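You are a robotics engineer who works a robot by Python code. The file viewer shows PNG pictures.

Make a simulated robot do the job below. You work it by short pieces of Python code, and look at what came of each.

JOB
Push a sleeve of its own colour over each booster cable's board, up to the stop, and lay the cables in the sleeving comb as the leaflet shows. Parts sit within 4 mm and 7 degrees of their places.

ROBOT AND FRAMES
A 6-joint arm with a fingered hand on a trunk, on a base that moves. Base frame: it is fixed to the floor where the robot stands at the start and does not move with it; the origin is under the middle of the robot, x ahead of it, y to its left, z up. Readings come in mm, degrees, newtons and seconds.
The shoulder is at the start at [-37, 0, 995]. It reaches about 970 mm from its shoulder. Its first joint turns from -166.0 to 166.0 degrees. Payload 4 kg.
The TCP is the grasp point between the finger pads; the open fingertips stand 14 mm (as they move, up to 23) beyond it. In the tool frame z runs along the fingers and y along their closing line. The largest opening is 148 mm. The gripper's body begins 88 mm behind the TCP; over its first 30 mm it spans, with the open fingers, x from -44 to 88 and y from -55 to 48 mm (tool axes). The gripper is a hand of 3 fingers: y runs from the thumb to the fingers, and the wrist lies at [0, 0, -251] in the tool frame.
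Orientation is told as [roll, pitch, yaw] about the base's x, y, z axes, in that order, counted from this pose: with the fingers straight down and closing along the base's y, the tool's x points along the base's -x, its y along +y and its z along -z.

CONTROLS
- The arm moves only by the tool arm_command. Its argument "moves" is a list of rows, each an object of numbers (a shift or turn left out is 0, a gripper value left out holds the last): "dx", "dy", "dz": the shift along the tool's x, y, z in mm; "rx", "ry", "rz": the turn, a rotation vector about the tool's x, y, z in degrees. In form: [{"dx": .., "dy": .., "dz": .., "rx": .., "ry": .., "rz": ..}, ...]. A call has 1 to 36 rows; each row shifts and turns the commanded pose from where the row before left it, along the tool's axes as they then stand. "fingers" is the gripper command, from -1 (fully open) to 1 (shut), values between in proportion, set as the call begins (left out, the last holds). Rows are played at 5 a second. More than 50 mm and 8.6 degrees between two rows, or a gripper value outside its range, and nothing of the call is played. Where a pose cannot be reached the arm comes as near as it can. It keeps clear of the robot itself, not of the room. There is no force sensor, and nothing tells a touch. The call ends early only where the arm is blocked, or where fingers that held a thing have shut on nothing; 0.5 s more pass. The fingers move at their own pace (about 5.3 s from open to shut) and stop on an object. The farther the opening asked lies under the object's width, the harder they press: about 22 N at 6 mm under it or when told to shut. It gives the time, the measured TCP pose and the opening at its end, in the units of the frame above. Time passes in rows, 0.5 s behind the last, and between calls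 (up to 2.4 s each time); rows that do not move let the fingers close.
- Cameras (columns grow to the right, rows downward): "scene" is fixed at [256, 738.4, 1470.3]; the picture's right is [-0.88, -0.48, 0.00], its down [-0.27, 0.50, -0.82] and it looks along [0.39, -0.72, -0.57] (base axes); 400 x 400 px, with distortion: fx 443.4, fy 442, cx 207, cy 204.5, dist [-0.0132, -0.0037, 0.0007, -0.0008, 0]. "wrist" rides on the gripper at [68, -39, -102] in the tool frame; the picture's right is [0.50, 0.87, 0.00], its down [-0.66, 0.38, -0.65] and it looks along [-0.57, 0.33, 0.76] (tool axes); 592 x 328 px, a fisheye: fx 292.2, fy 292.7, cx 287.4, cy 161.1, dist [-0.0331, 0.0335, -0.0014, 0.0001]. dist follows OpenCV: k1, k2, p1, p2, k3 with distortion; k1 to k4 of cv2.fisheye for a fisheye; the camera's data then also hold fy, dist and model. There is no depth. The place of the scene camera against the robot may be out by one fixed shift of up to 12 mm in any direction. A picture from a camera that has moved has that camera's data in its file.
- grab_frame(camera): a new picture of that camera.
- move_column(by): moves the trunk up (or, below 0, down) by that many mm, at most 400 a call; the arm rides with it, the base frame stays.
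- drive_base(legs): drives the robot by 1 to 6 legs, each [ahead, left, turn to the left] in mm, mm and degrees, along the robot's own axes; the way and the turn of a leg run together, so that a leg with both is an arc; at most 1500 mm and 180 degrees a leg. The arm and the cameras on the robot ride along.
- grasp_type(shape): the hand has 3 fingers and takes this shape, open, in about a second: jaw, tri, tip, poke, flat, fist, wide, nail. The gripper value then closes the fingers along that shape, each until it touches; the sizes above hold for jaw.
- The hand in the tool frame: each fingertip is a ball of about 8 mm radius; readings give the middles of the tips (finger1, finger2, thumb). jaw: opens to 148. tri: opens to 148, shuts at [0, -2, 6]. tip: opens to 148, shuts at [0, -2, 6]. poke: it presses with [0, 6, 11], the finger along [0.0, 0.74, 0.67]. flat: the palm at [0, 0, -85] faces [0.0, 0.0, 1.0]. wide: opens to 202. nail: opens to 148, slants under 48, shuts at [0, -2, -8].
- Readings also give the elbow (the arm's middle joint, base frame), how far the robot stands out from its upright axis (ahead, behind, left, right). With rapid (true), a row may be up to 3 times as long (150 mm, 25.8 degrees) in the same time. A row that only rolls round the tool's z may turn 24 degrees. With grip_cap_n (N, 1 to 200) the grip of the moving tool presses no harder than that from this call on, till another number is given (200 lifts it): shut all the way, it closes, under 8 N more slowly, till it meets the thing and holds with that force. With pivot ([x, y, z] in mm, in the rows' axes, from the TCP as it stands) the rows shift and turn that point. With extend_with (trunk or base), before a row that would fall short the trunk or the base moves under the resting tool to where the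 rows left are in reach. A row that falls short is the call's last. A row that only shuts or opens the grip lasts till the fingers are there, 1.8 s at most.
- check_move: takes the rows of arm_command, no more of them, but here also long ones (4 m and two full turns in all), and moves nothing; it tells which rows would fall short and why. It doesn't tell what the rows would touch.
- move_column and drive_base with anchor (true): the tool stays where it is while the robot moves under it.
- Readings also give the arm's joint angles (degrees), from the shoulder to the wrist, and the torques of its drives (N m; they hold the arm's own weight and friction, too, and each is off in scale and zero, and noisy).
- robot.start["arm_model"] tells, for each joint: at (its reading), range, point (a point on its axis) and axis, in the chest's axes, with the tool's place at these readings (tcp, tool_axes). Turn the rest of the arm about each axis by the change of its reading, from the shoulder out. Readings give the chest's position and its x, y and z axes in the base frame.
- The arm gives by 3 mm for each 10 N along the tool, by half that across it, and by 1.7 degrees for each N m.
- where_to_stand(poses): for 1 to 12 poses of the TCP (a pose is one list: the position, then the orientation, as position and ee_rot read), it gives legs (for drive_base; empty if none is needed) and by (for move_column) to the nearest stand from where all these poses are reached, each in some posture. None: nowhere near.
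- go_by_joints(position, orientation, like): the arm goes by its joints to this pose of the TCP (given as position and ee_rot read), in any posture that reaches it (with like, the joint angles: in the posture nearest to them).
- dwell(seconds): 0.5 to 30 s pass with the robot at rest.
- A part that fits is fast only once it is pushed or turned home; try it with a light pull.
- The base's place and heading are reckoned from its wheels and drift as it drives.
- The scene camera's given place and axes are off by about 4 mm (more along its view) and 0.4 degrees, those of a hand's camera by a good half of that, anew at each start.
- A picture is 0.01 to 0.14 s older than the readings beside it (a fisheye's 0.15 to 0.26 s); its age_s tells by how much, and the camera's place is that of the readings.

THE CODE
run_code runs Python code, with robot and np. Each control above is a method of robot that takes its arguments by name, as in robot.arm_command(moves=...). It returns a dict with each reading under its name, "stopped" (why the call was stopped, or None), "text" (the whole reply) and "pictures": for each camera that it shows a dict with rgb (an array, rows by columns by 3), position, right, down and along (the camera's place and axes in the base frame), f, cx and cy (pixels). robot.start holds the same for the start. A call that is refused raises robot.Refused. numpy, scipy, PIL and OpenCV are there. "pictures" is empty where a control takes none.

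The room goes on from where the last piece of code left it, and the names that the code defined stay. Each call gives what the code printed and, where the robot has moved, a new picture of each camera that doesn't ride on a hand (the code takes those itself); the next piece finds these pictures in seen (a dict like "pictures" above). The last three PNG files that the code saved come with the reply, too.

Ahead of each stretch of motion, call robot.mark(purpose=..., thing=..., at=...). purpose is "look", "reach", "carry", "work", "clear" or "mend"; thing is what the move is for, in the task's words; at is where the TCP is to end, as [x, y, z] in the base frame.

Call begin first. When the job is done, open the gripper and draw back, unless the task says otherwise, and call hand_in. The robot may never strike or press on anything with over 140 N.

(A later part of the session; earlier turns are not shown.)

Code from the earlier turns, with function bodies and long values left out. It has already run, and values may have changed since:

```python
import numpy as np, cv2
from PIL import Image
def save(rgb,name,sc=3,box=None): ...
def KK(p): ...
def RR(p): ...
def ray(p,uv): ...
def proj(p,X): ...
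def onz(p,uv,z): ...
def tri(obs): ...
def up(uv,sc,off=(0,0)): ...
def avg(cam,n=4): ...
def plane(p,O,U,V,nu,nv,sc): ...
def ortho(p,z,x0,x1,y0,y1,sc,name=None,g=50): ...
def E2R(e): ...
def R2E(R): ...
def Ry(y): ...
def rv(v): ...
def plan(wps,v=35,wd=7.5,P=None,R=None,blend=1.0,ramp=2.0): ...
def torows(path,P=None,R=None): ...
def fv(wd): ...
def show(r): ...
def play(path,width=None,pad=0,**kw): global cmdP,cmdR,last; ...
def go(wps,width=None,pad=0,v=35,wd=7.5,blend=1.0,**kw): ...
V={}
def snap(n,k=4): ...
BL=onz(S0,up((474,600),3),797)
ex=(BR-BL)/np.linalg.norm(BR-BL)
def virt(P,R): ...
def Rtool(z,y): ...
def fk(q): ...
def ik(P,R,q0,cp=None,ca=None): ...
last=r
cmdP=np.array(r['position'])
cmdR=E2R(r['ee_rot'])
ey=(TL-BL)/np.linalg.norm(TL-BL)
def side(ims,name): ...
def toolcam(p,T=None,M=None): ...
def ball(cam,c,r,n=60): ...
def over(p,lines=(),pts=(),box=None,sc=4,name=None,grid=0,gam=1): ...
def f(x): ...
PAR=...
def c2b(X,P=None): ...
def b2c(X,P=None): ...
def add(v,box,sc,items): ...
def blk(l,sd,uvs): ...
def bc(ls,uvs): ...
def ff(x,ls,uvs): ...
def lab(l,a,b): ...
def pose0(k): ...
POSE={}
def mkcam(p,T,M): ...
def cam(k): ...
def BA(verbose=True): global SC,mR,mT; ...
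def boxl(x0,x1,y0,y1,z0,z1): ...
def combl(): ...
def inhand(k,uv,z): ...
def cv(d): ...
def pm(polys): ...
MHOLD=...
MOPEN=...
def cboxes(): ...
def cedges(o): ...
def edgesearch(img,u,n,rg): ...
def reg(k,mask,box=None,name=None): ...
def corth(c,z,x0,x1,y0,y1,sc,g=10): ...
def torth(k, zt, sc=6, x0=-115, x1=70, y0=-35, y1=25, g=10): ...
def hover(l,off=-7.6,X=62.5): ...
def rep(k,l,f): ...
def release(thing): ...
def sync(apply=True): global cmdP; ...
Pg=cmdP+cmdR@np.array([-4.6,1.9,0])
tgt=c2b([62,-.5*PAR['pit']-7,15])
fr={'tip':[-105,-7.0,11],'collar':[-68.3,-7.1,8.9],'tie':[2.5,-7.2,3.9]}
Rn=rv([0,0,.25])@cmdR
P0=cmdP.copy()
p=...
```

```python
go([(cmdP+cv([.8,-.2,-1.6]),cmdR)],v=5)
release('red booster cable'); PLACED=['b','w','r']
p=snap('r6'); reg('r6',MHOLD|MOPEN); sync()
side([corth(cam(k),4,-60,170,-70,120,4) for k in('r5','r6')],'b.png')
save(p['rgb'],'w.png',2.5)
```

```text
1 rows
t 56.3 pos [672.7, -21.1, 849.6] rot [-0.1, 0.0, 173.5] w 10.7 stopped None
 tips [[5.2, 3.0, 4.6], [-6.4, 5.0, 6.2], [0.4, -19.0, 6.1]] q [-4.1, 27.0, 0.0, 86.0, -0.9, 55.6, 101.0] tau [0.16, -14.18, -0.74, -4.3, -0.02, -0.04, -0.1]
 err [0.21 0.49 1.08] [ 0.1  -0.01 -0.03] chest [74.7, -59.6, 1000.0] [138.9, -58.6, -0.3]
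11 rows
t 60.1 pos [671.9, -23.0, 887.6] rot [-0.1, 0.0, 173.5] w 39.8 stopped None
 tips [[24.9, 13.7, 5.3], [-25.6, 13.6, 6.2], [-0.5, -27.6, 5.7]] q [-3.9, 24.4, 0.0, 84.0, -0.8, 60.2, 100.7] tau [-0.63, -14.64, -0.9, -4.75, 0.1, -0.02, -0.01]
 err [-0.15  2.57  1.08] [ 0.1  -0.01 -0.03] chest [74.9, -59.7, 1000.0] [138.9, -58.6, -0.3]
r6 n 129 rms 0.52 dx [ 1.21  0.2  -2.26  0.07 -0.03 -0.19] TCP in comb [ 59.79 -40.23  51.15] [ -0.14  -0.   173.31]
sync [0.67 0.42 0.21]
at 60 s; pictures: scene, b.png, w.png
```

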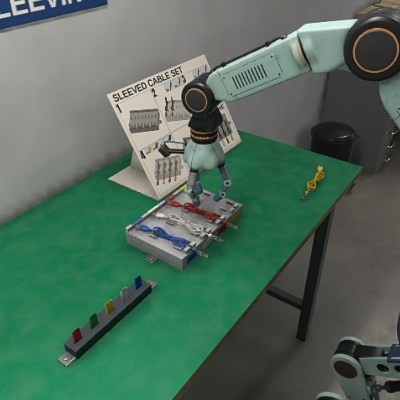

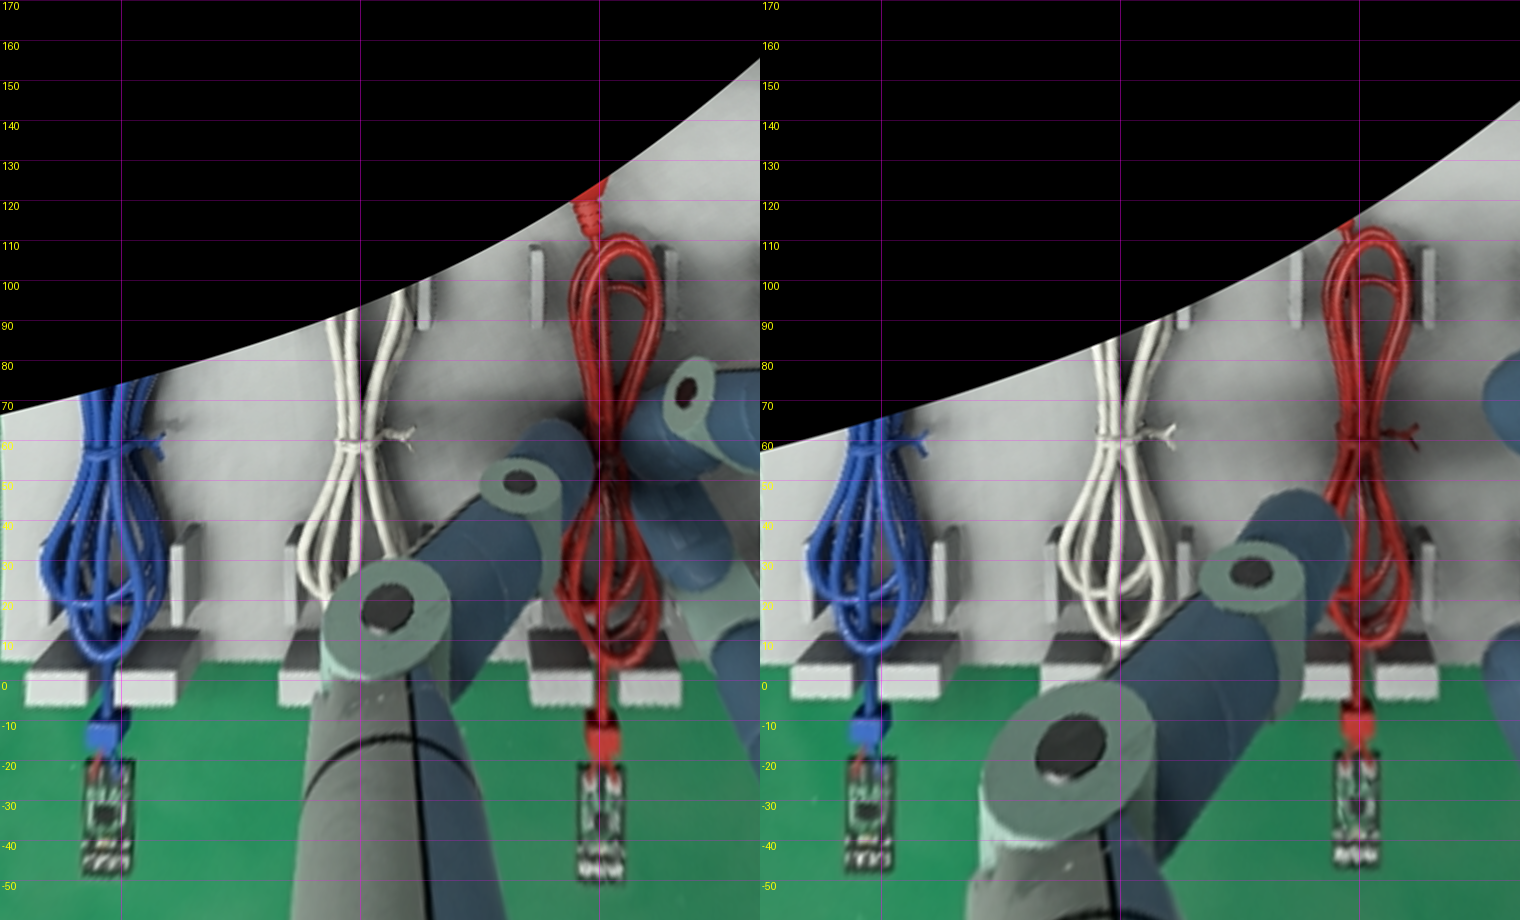

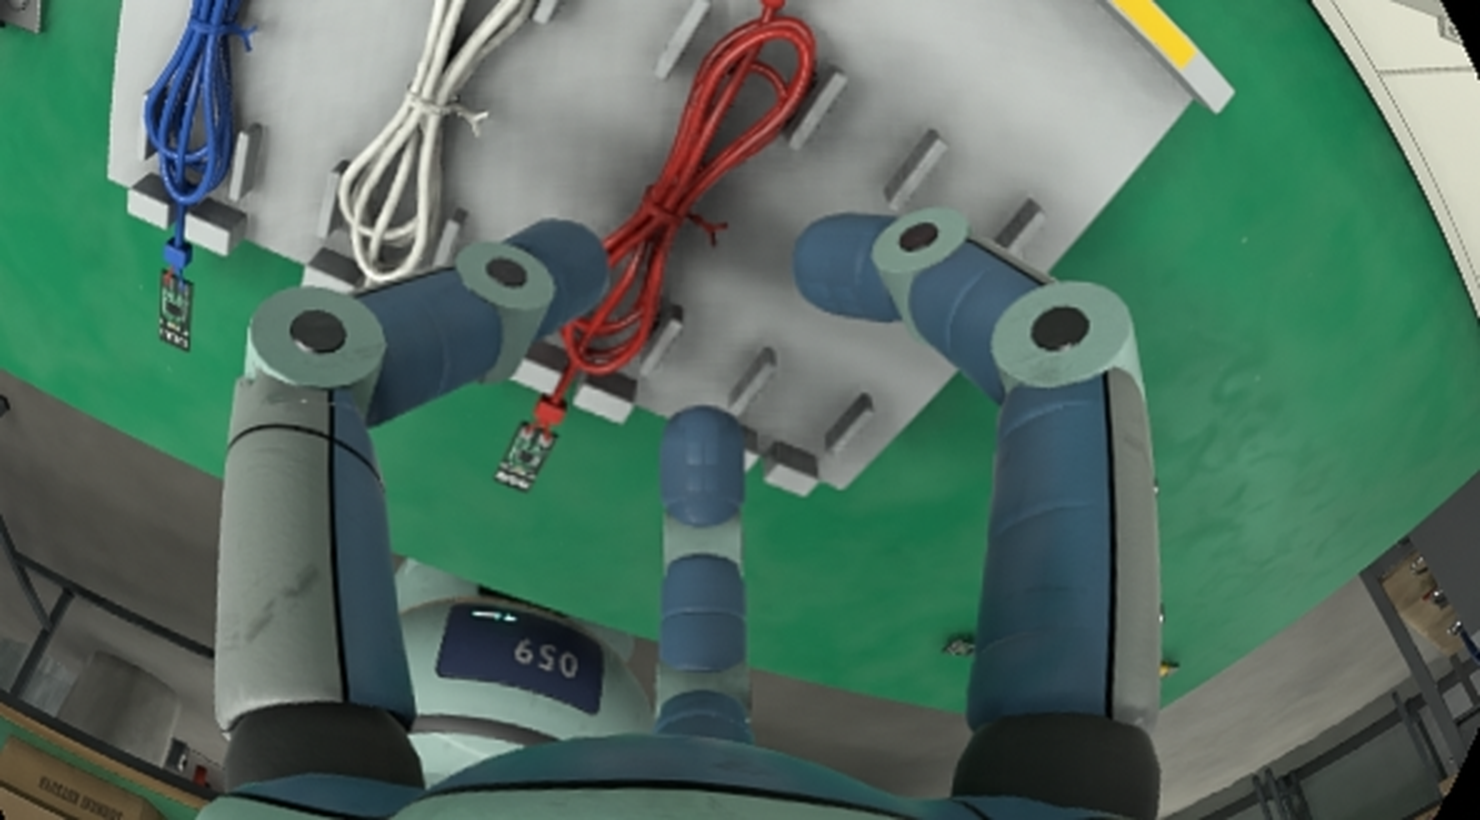

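```python
robot.mark(purpose='reach',thing='yellow booster cable',at=[486,-344,815])
go([([560,-230,888],Ry(-246)),([486.5,-344,846],Ry(-269.4))],v=[36,25],wd=8,blend=1.5)
p=snap('y1'); save(p['rgb'],'w.png',2.5); sync(False)
h=pose0('y1')[0][2]; print(pose0('y1')[0])
side([torth('y1',h-806.3),torth('w1',842.3-806.3)],'b.png')
```

```text
15 rows
t 63.4 pos [487.8, -343.2, 847.3] rot [-0.2, -0.2, 90.7] w 39.8 stopped None
 tips [[24.9, 13.7, 5.3], [-25.6, 13.6, 6.2], [-0.5, -27.6, 5.7]] q [38.8, 17.6, 0.0, 107.7, 10.4, 46.1, 133.8] tau [1.62, -11.76, -0.7, -4.0, -0.05, -0.11, -0.09]
 err [1.3 0.8 1.3] [ 0.2 -0.2  0.1] chest [74.9, -59.8, 1000.0] [138.9, -58.6, -0.3]
sync [ 0.4  -0.07 -0.27]
[ 487.37 -343.7   846.91]
at 63 s; pictures: scene, w.png, b.png
```

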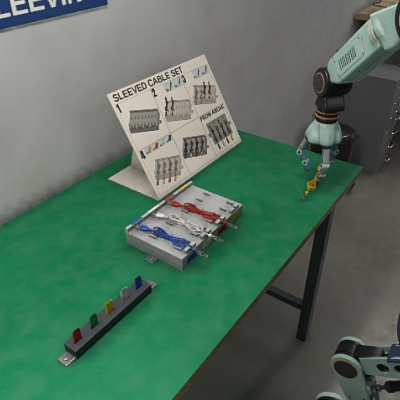

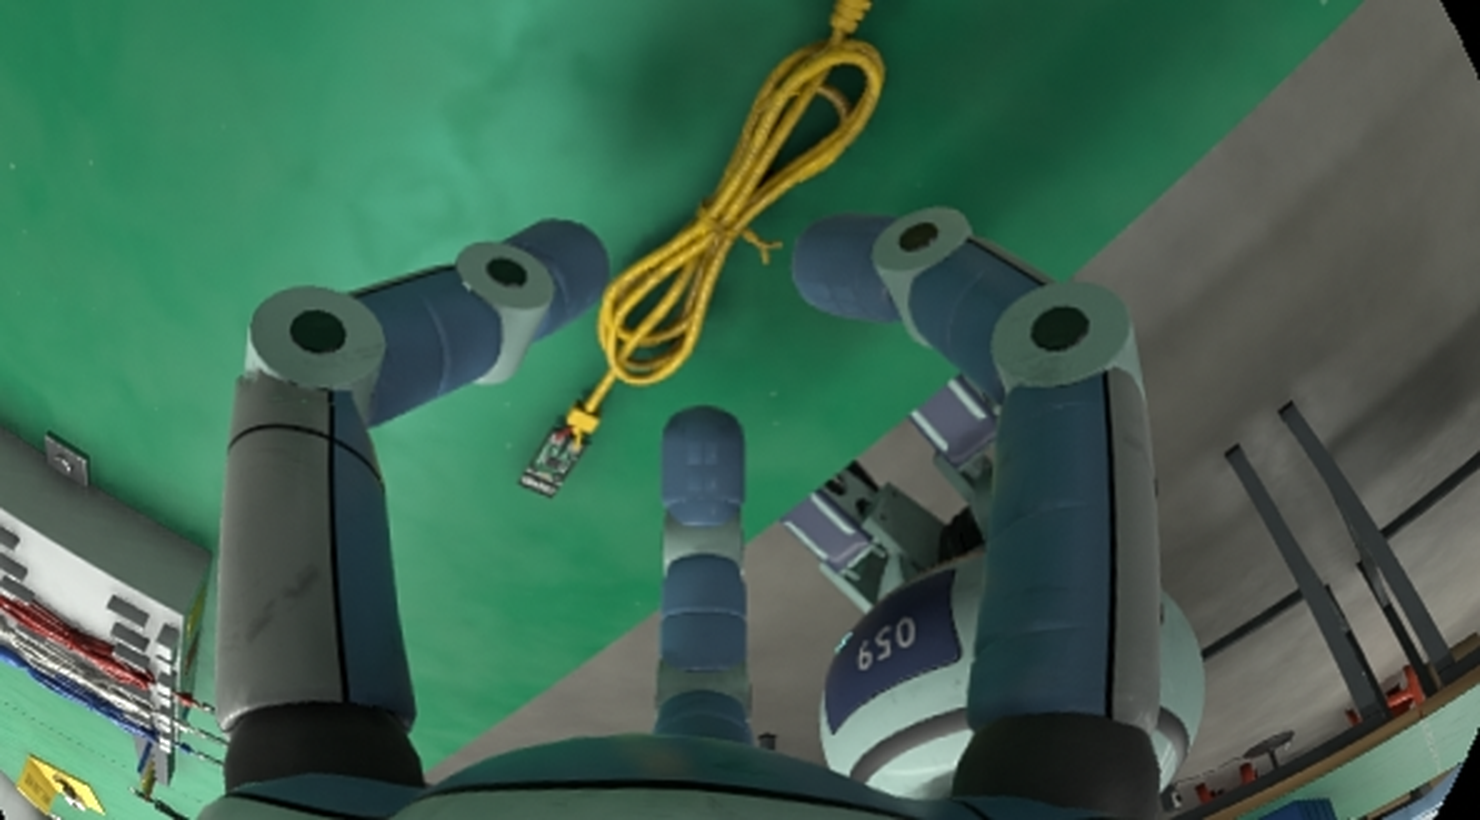

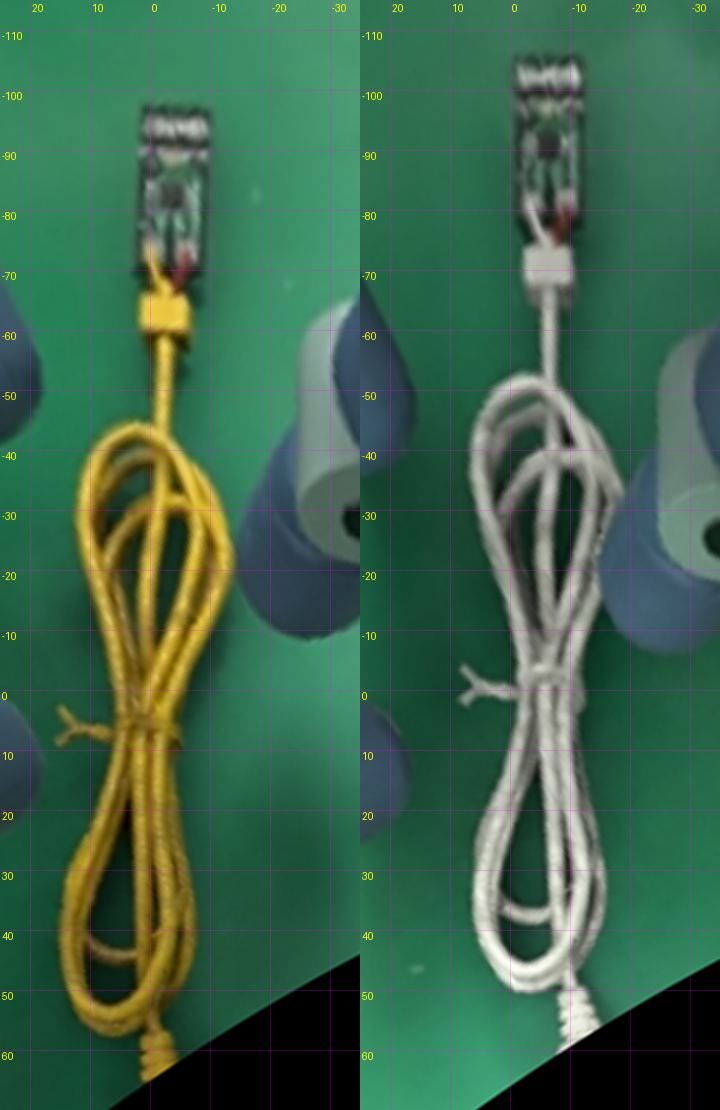

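```python
Pg=cmdP+cmdR@np.array([6.9,7.2,0]); Rn=rv([0,0,-2.9])@cmdR
go([(Pg+[0,0,-14],Rn),(Pg+[0,0,-31.6],Rn)],v=10,wd=2,blend=.6)
play([],width=0,pad=1,grip_cap_n=10)
p=snap('y2')
tgt=c2b([62,-1.5*PAR['pit']-7,15]); robot.mark(purpose='carry',thing='yellow booster cable',at=tgt.round().tolist())
go([(cmdP+[0,0,30],cmdR)],v=10)
p=snap('y3'); save(p['rgb'],'w.png',2.5); sync()
side([torth('y2',8.7),torth('y3',8.7),torth('w4',8.7)],'b.png')
```

```text
5 rows
t 64.7 pos [479.2, -350.6, 815.0] rot [0.2, 0.0, 87.9] w 39.6 stopped None
 tips [[24.9, 13.7, 5.3], [-25.6, 13.6, 6.2], [-0.5, -27.6, 5.7]] q [39.4, 20.7, 0.0, 109.2, 10.8, 41.8, 135.1] tau [1.71, -11.59, -0.65, -3.77, 0.08, -0.17, -0.09]
 err [-0.17  0.38  0.6 ] [0.01 0.2  0.2 ] chest [74.9, -59.5, 1000.0] [138.9, -58.6, -0.3]
1 rows
t 67.0 pos [479.5, -350.9, 814.5] rot [0.1, 0.0, 87.9] w 11.9 stopped None
 tips [[6.1, 3.5, 5.3], [-4.7, 3.3, 5.3], [0.0, -18.5, 5.8]] q [39.4, 20.8, 0.0, 109.2, 10.8, 41.7, 135.1] tau [1.69, -12.67, -0.77, -3.57, 0.06, 0.02, -0.07]
 err [0.13 0.08 0.1 ] [0.  0.1 0.2] chest [74.9, -59.6, 1000.0] [138.9, -58.6, -0.3]
5 rows
t 68.4 pos [479.6, -351.1, 845.3] rot [0.1, 0.0, 87.9] w 12.0 stopped None
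 tips [[6.1, 3.5, 5.3], [-4.7, 3.3, 5.3], [0.0, -18.5, 5.8]] q [39.8, 17.9, 0.0, 107.9, 10.1, 46.0, 135.8] tau [1.58, -12.3, -0.89, -4.36, 0.04, 0.0, -0.08]
 err [ 0.23 -0.12  0.9 ] [0.  0.1 0.2] chest [74.9, -59.6, 1000.0] [138.9, -58.6, -0.3]
sync [0.75 0.26 0.73]
at 68 s; pictures: scene, w.png, b.png
```

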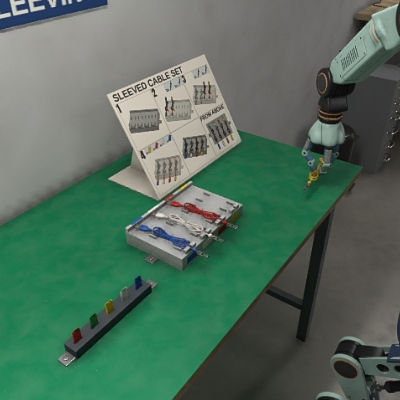

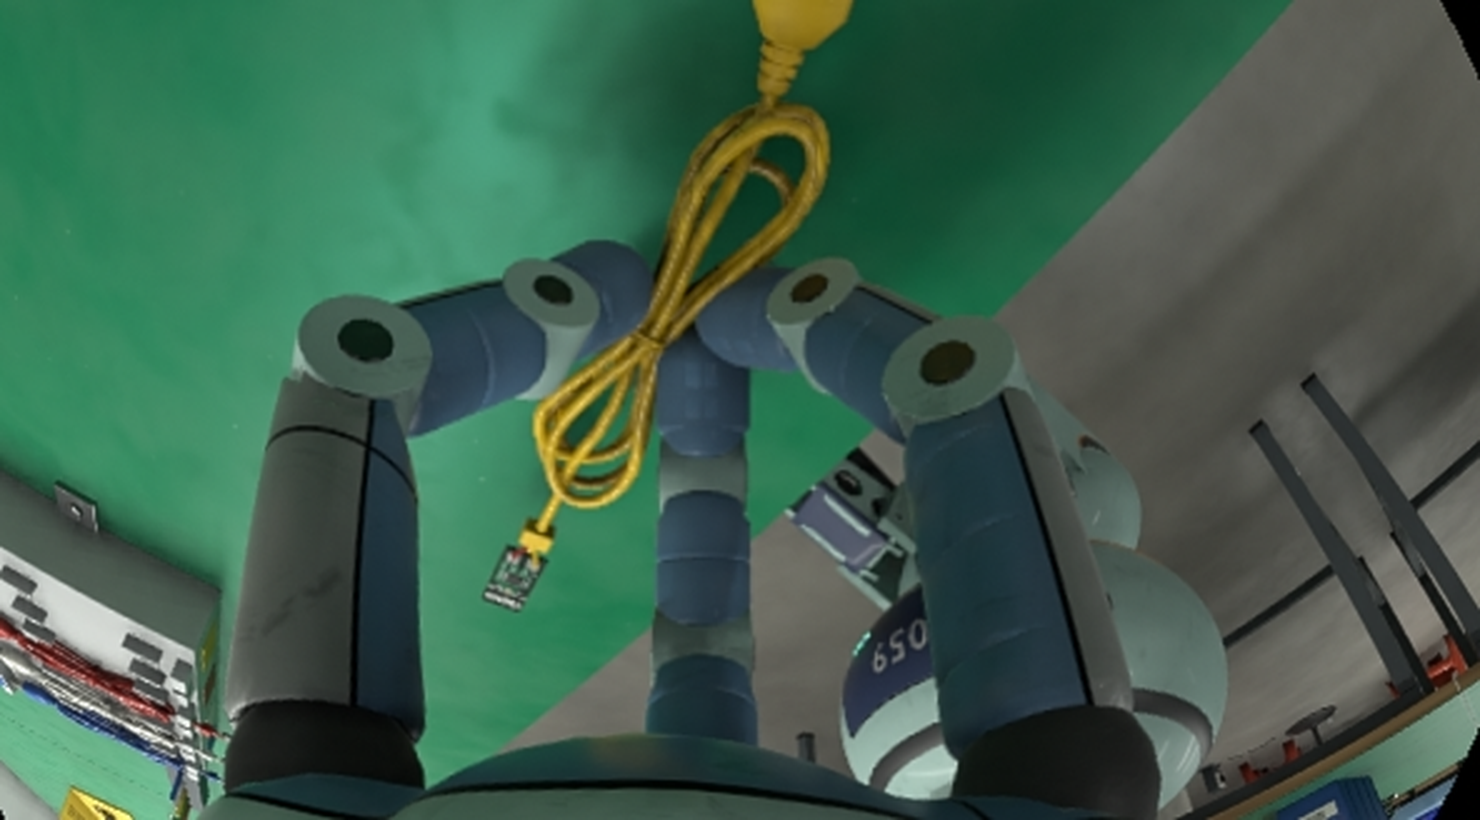

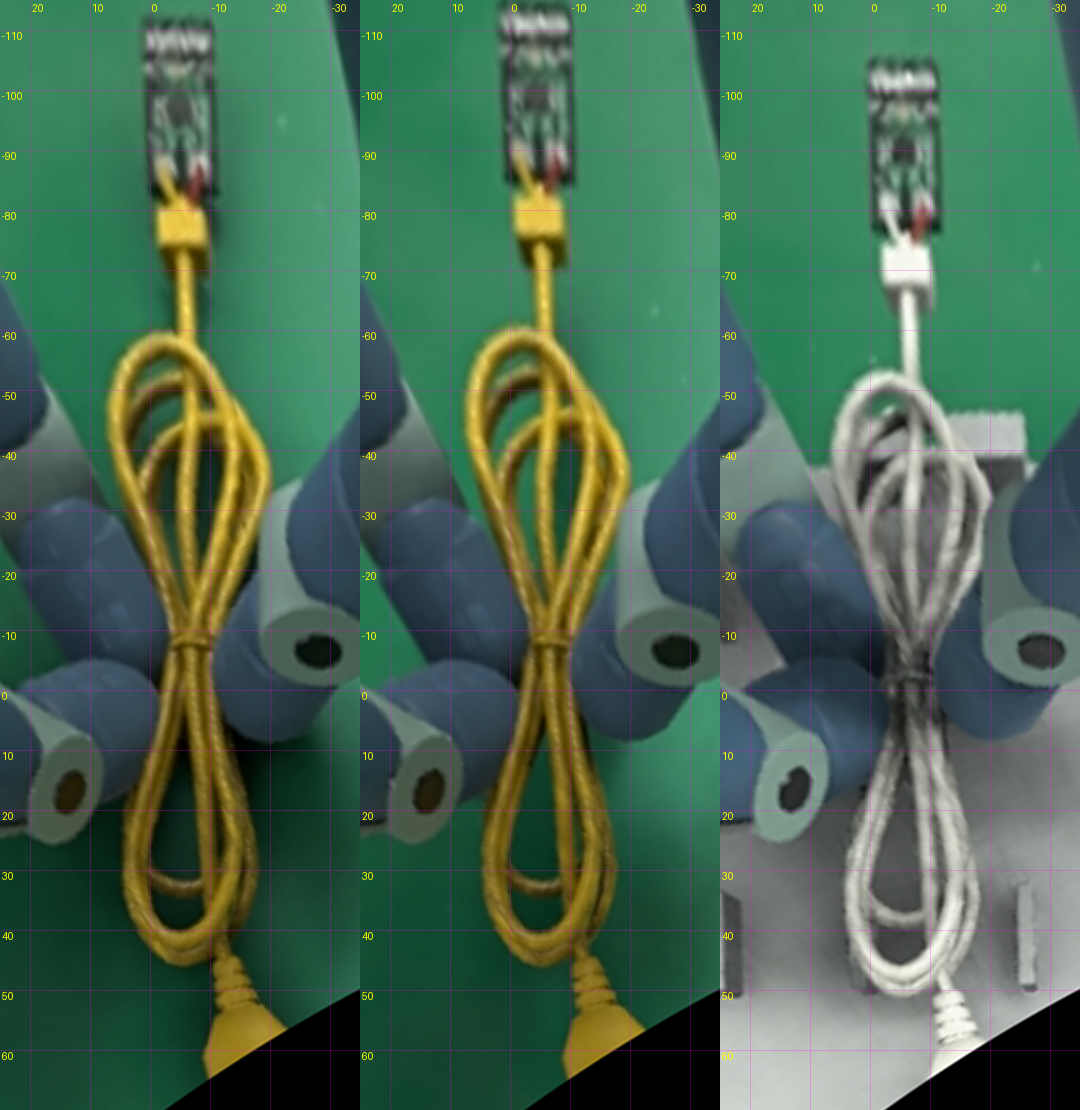

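```python
fy_={'tip':[-113.3,-4.0,9.5],'collar':[-76.6,-5.1,8],'tie':[-5.7,-7.4,3.9]}
go([([500,-310,882],Ry(100)),([655,-115,886],Ry(160)),(hover('y',-8.3,67.6),Ry(PAR['yaw']-181.8))],v=[24,30,18],wd=8,blend=1.5)
p=snap('y4'); reg('y4',MHOLD); rep('y4','y',fy_)
```

```text
15 rows
t 71.9 pos [673.7, -81.3, 869.5] rot [0.0, -0.1, 171.8] w 11.7 stopped None
 tips [[6.1, 3.5, 5.3], [-4.7, 3.3, 5.3], [0.0, -18.5, 5.8]] q [2.2, 25.7, 0.0, 84.7, 0.5, 58.2, 95.9] tau [0.32, -15.15, -0.73, -4.98, 0.15, -0.08, -0.08]
 err [-0.58  0.48  1.08] [0.01 0.1  0.02] chest [74.8, -59.7, 1000.0] [138.9, -58.6, -0.3]
y4 n 103 rms 0.57 dx [ 2.48  0.91  0.39 -0.    0.02 -0.06] TCP in comb [ 69.4  -96.49  36.49] [  0.04  -0.12 171.65]
{'tip': array([-43.72,   0.89,  27.23]), 'collar': array([-7.  ,  0.75, 28.65]), 'tie': array([63.95,  0.67, 32.6 ])}
at 72 s; pictures: scene
```

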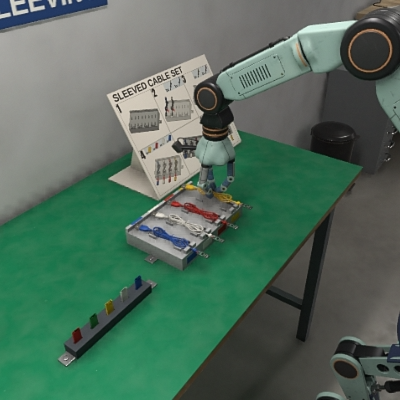

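```python
p=snap('y4s'); reg('y4s',MHOLD,name='a.png'); rep('y4s','y',fy_)
print(V['y4']['position'],p['position'],np.abs(p['rgb'].astype(int)-V['y4']['rgb']).mean())
side([torth('y3',8.7),torth('y4s',8.7)],'b.png')
```

```text
y4s n 102 rms 0.57 dx [ 2.52  1.    0.48 -0.03  0.01 -0.04] TCP in comb [ 69.43 -96.39  36.57] [  0.06  -0.1  171.68]
{'tip': array([-43.69,   0.93,  27.28]), 'collar': array([-6.97,  0.81, 28.71]), 'tie': array([63.98,  0.75, 32.68])}
[746.9 -53.2 971.1] [746.9 -53.2 971.1] 0.45940280982201714
at 72 s; pictures: a.png, b.png
```

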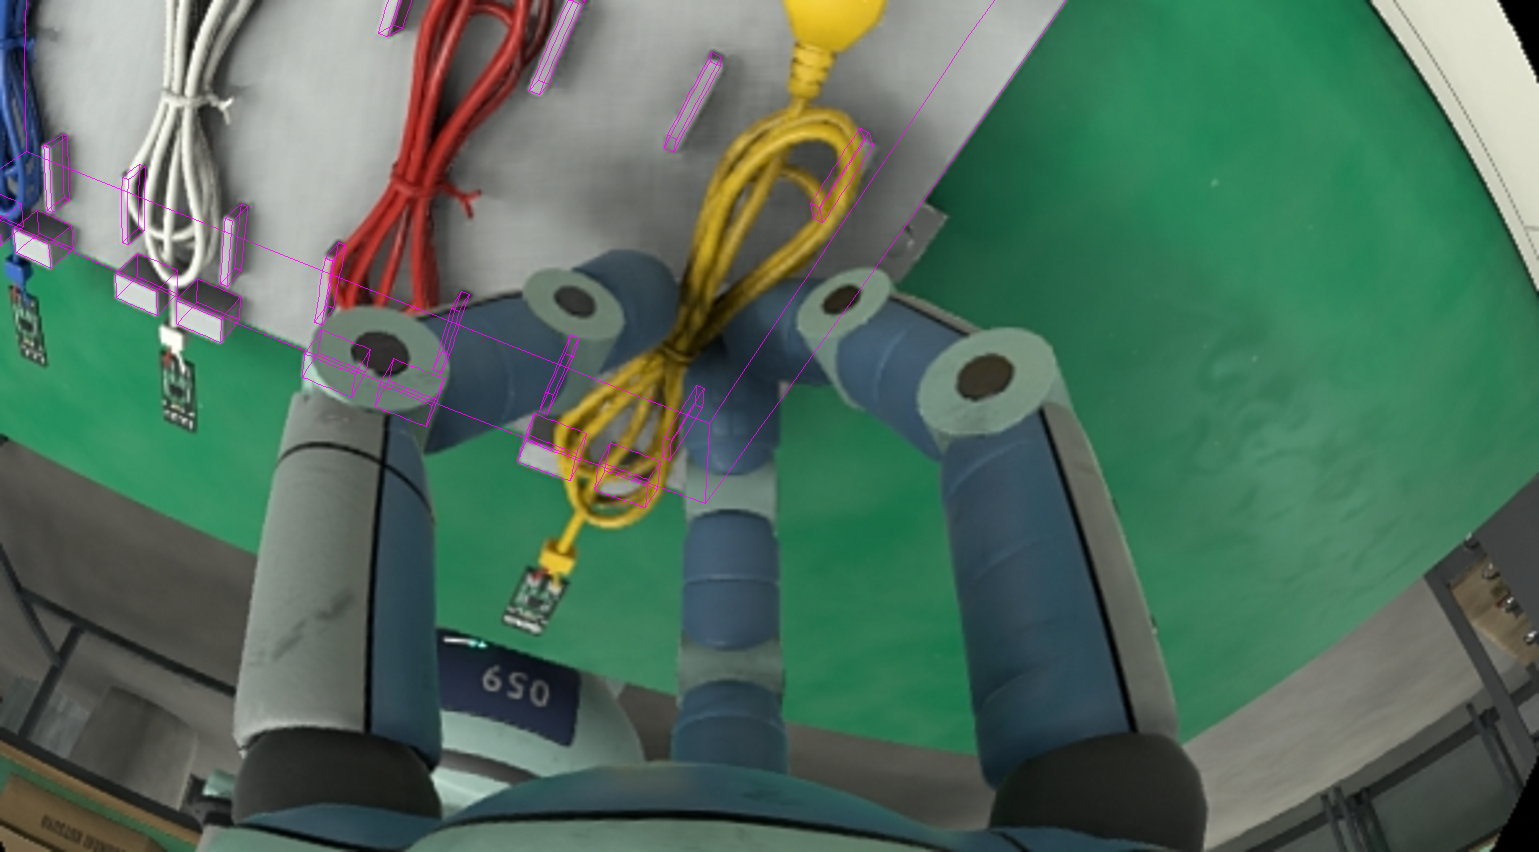

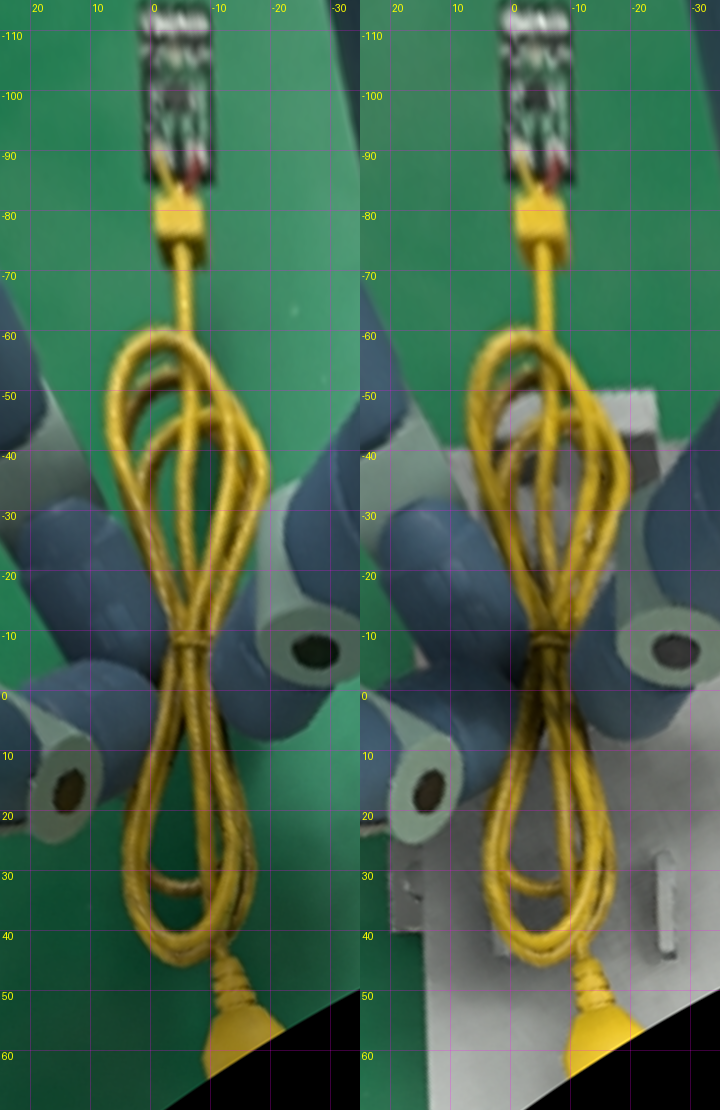

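```python
def ssnap(n,k=4):
    global last
    last=robot.dwell(seconds=.5); print('settled',last['position'],last['ee_rot'],np.array(last['position'])-cmdP); return snap(n,k)
p=ssnap('y4s'); reg('y4s',MHOLD); o=rep('y4s','y',fy_)
```

```text
settled [674.1, -81.4, 869.5] [0.0, -0.1, 171.7] [-0.18  0.38  1.08]
y4s n 103 rms 0.57 dx [ 1.91  1.48  0.24 -0.02 -0.   -0.  ] TCP in comb [ 69.17 -96.07  36.33] [  0.04  -0.09 171.64]
{'tip': array([-43.94,   1.32,  27.  ]), 'collar': array([-7.22,  1.18, 28.44]), 'tie': array([63.72,  1.08, 32.43])}
at 72 s; pictures: scene
```

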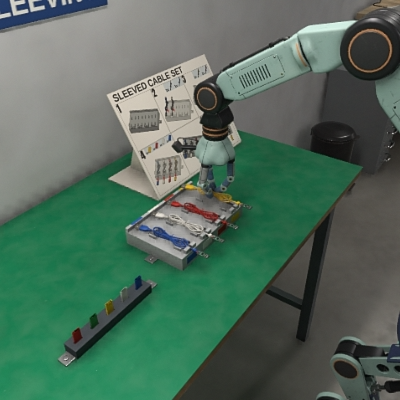

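```python
P0=cmdP.copy()
go([(P0+cv([-1.1,-.9,-5]),cmdR),(P0+cv([-1.1,-.9,-20.5]),cmdR)],v=6,blend=.5)
p=snap('y5'); reg('y5',MHOLD); rep('y5','y',fy_); sync()
if last['position'][2]<851.5:
    P=cmdP.copy(); robot.mark(purpose='clear',thing='yellow booster cable',at=(P+[0,-4,38]).round().tolist())
    play([(P+cv([0,-.02*(i+1),.02*(i+1)]),cmdR) for i in range(4)]+[(P+cv(d),cmdR) for d in([-1.5,-.7,.5],[-3.2,-2.2,2],[-4,-3.5,4.5],[-4,-4,9],[-4,-4,18],[-4,-4,30],[-4,-4,38])],width=40)
    PLACED=['b','w','r','y']
    p=ssnap('y6'); reg('y6',MHOLD|MOPEN); sync()
    side([corth(cam(k),4,-60,170,-130,60,4) for k in('y5','y6')],'b.png')
save(p['rgb'],'w.png',2.5)
side([over(cam('b11'),box=(0,0,140,85),sc=6,grid=10,gam=.7),over(cam('d1'),box=(290,130,395,210),sc=7,grid=10,gam=.7)],'c.png')
```

```text
5 rows
t 73.6 pos [674.5, -83.2, 848.8] rot [0.0, 0.0, 171.7] w 11.7 stopped None
 tips [[6.5, 5.0, 5.0], [-4.7, 3.3, 5.3], [0.0, -18.5, 5.8]] q [2.2, 27.1, 0.0, 85.8, 0.6, 55.6, 95.8] tau [-0.37, -14.34, -0.66, -4.43, 0.07, -0.07, -0.02]
 err [ 1.42 -0.65  0.88] [ 0.    0.   -0.08] chest [74.8, -59.6, 1000.0] [138.9, -58.6, -0.3]
y5 n 66 rms 0.63 dx [-2.08  1.78 -1.55  0.07  0.   -0.41] TCP in comb [ 64.95 -97.43  14.43] [ -0.05  -0.   171.23]
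{'tip': array([-48.09,   0.79,   4.94]), 'collar': array([-11.38,   0.38,   6.44]), 'tie': array([59.56, -0.23, 10.54])}
sync [0.17 0.94 1.11]
11 rows
t 76.9 pos [669.4, -86.2, 886.6] rot [0.0, 0.0, 171.7] w 39.9 stopped None
 tips [[24.2, 14.2, 6.1], [-24.5, 14.5, 6.2], [-0.2, -27.8, 5.3]] q [2.8, 23.9, 0.0, 85.0, 0.6, 59.7, 95.2] tau [-0.07, -14.51, -0.71, -4.66, 0.03, 0.0, -0.04]
 err [ 0.57 -1.06 -0.43] [ 0.    0.   -0.08] chest [74.9, -59.7, 1000.0] [138.9, -58.6, -0.3]
settled [669.5, -86.2, 886.4] [0.0, 0.0, 171.7] [ 0.67 -1.06 -0.63]
y6 n 101 rms 0.54 dx [ 1.3   1.47  0.1  -0.01  0.   -0.05] TCP in comb [  64.12 -101.68   53.31] [  0.06  -0.03 171.6 ]
sync [ 0.71 -0.25 -1.17]
at 77 s; pictures: scene, b.png, w.png, c.png
```

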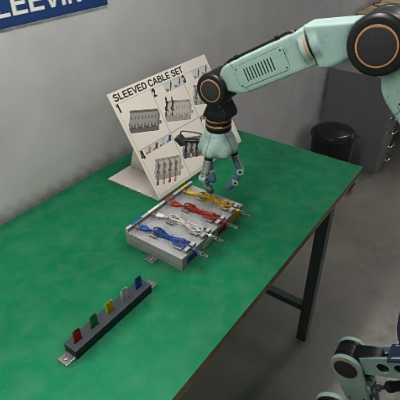

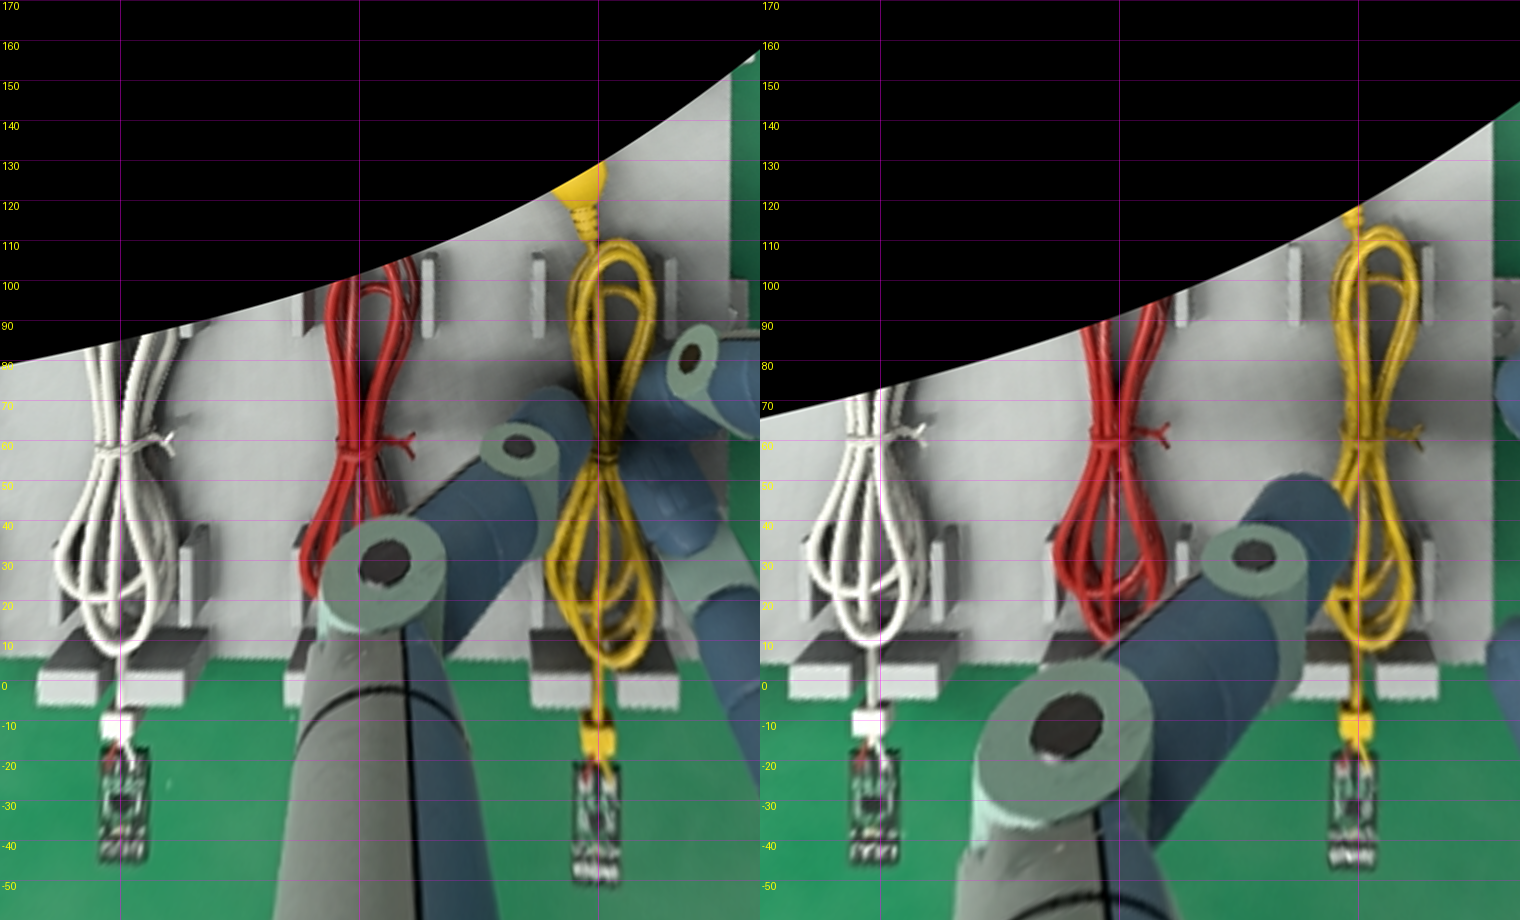

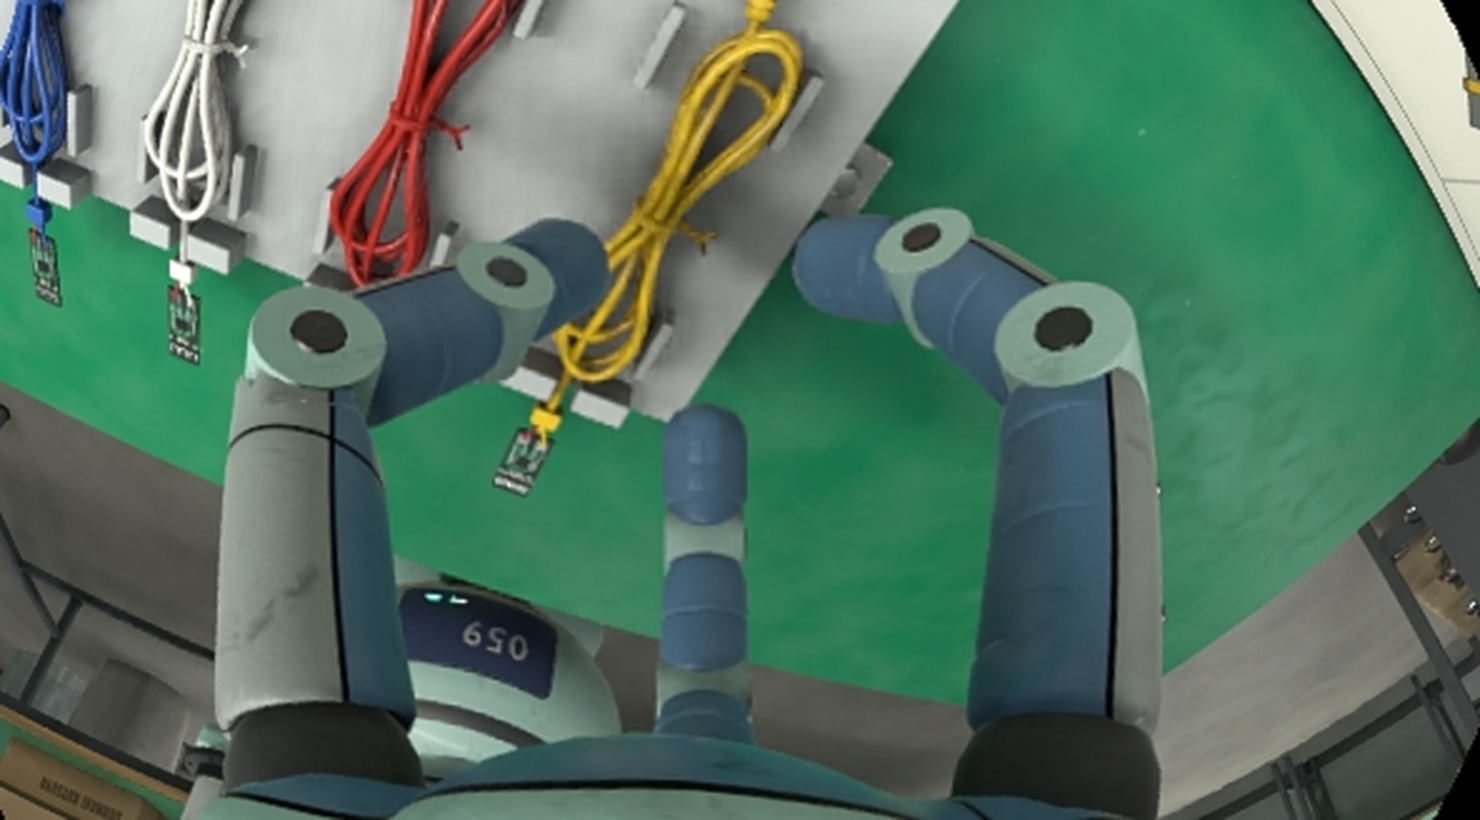

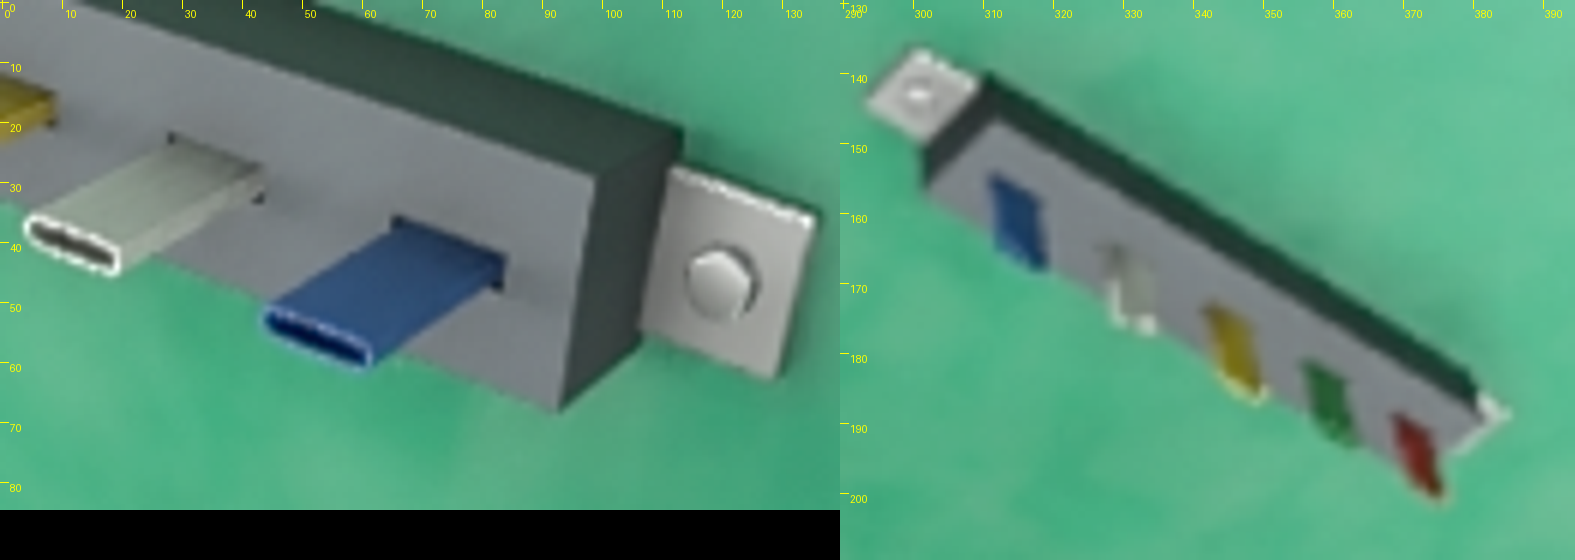

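```python
c7,c11,cd,cs=cam('b7'),cam('b11'),cam('d1'),cam('start')
u7=lambda u:(c7,up(u,10,(0,20)));u11=lambda u:(c11,up(u,6));ud=lambda u:(cd,up((u[0]-840,u[1]),7,(290,130)));us=lambda u:(cs,up(u,6,(100,30)));uS=lambda u:(SC,up(u,3))
for n,o in [('far',[u7((690,312)),u11((596,179)),ud((924,190)),us((855,968))]),('near',[u7((660,753)),u11((558,413)),ud((1000,120)),us((891,922))]),
 ('blue top',[u7((163,654)),u11((318,339)),ud((1027,265)),us((917,1032)),uS((415,830))]),('white top',[u11((72,246)),ud((1134,323)),us((1015,1075)),uS((371,866))]),
 ('yellow top',[ud((1248,391)),us((1106,1116)),uS((327,902))]),('green top',[ud((1338,440)),us((1195,1157)),uS((279,944))]),('red top',[ud((1428,492)),us((1277,1191)),uS((230,989))])]:
    X,e=tri(o);print(n,X,e,b2c(X))
cw1,cw2,cr5=cam('w1'),cam('w2'),cam('r5')
w1=lambda u:(cw1,up(u,7,(470,10)));w2=lambda u:(cw2,up((u[0]-700,u[1]),7,(470,10)))
side([over(cr5,box=(30,115,70,175),sc=14,grid=10,gam=.7),over(c11,box=(190,150,240,205),sc=14,grid=10,gam=.7)],'a.png')
for n,o in [('tipL',[w1((172,103)),w2((1178,264)),(c11,up((502,486),2.5))]),('tipR',[w1((78,252)),w2((1057,442)),(c11,up((535,495),2.5))]),('backL',[w1((392,325)),w2((1372,521))]),('backR',[w1((305,457)),w2((1265,664))])]:
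    X,e=tri(o);print(n,e,b2c(X))
```

```text
far [685.6 226.4 818.4] [0.2, 0.5, 0.6, 0.2] [ 44.65 210.18 -15.02]
near [655.3 228.7 820.4] [0.6, 0.5, 2.2, 1.4] [ 14.29 209.08 -13.02]
blue top [673.2 246.6 847.6] [1.4, 1.7, 2.4, 1.1, 0.9] [ 30.07 228.87  14.18]
white top [677.9 286.1 847.2] [1.5, 0.2, 0.9, 1.1] [ 30.33 268.65  13.78]
yellow top [681.2 326.  850. ] [1.5, 2.0, 1.0] [ 29.15 308.66  16.58]
green top [686.8 365.4 848.3] [0.5, 0.3, 0.7] [ 30.31 348.44  14.88]
red top [690.7 404.9 847.9] [0.8, 0.8, 0.3] [ 29.77 388.13  14.48]
tipL [0.3, 0.7, 0.9] [-45.78  97.17   6.38]
tipR [0.1, 0.4, 0.4] [-45.08  85.57   5.68]
backL [0.0, 0.0] [-19.06  96.65   7.28]
backR [0.2, 0.2] [-18.08  85.29   6.58]
at 77 s; pictures: a.png
```

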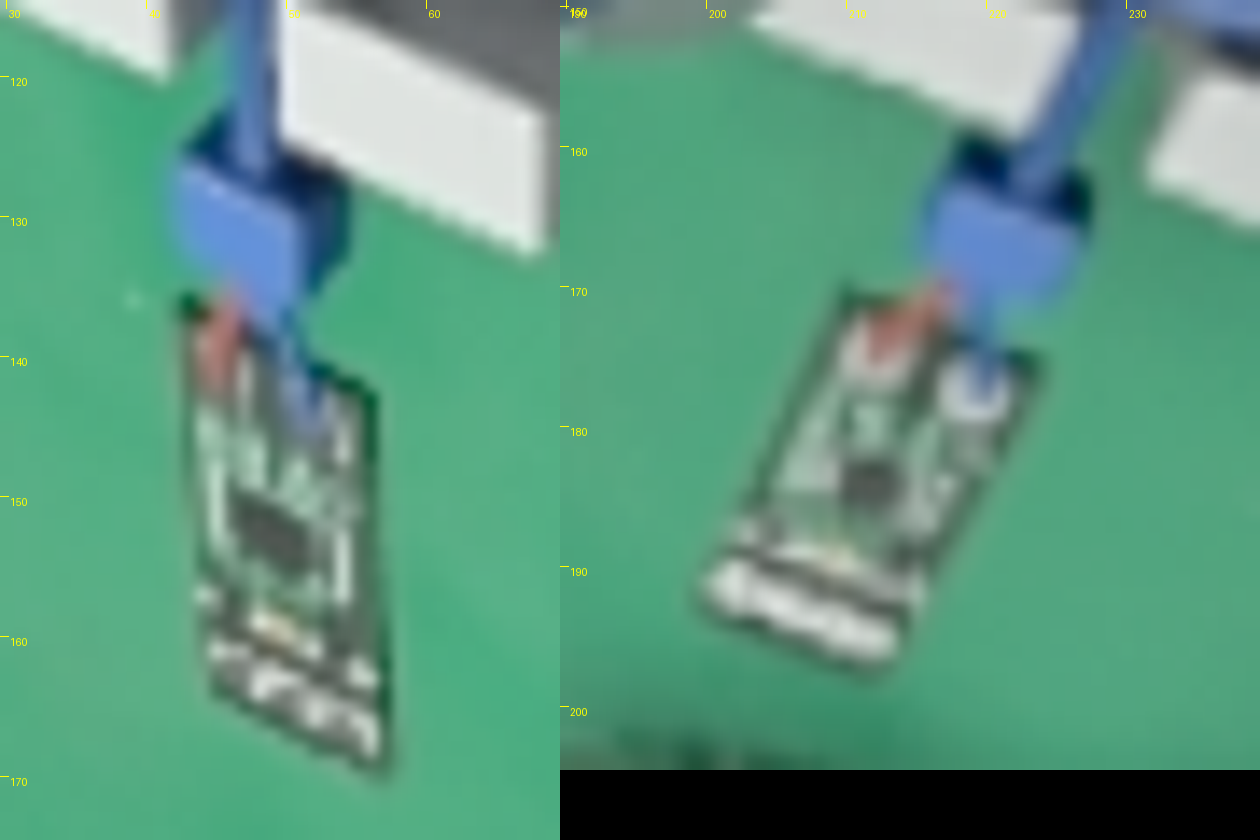

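```python
import time
MK={'b6':(MHOLD,''),'b7':(MHOLD,''),'b8':(MHOLD|MOPEN,''),'b10':(MHOLD|MOPEN,''),'b11':(MOPEN,'b'),'w1':(MOPEN,'b'),'w2':(MHOLD,'b'),'w3':(MHOLD,'b'),'w4':(MHOLD,'b'),'w5':(MHOLD,'b'),'w6':(MOPEN,'bw'),'r4':(MHOLD,'bw'),'r5':(MHOLD,'bw'),'r6':(MOPEN,'bwr'),'y4s':(MHOLD,'bwr'),'y6':(MOPEN,'bwry'),'b1':(MOPEN,''),'b2':(MOPEN,''),'b4':(MHOLD,'')}
SET={'b4','b8','b10','w2','y4s','y6','d1'}
def corr(k,rg=1.5):
    global PLACED
    mask,pl=MK[k];keep=PLACED;PLACED=list(pl);c=cam(k);img=cv2.GaussianBlur(V[k]['rgb'].astype(np.float32),(0,0),.6)
    Xc,Dc=cedges(b2c(c['position']));PLACED=keep;X0=c2b(Xc);u=proj(c,X0);t=proj(c,c2b(Xc+Dc))-u;t/=np.linalg.norm(t,axis=1,keepdims=True);n=np.c_[-t[:,1],t[:,0]]
    ok=(u[:,0]>5)&(u[:,0]<586)&(u[:,1]>5)&(u[:,1]<322);ui=np.clip(u.round().astype(int),0,[591,327]);ok&=mask[ui[:,1],ui[:,0]]==0
    s_,g,inn=edgesearch(img,u,n,rg);ok&=inn&(g>20)
    return Xc[ok],(u+s_[:,None]*n)[ok],n[ok],s_[ok]
for k in ('b7','w1','r6'):
    X,m,n,s_=corr(k);print(k,len(X),s_.std())
ims=[ortho(cam(k),847.8,660,686,232,262,20,g=5) for k in('b7','b6','b11')]
side([Image.fromarray((255*(np.array(i)/255)**.6).astype(np.uint8)).resize((500,433)) for i in ims],'a.png')
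ims=[ortho(cam(k),847.8,665,691,272,302,20,g=5) for k in('b9','b11')]+[ortho(cam('b7'),819.5,660,686,232,262,20,g=5)]
side([i.resize((500,433)) for i in ims],'b.png')
# leaflet, from above, from the close view
Image.fromarray(plane(cam('b2'),BL+ex*280+ey*130+[-16,8,0],ex,-ey,160,130,8)).save('c.png')
```

```text
b7 277 0.5371636141812044
w1 274 0.5301628803345122
r6 154 0.5555364635687998
at 77 s; pictures: a.png, b.png, c.png
```

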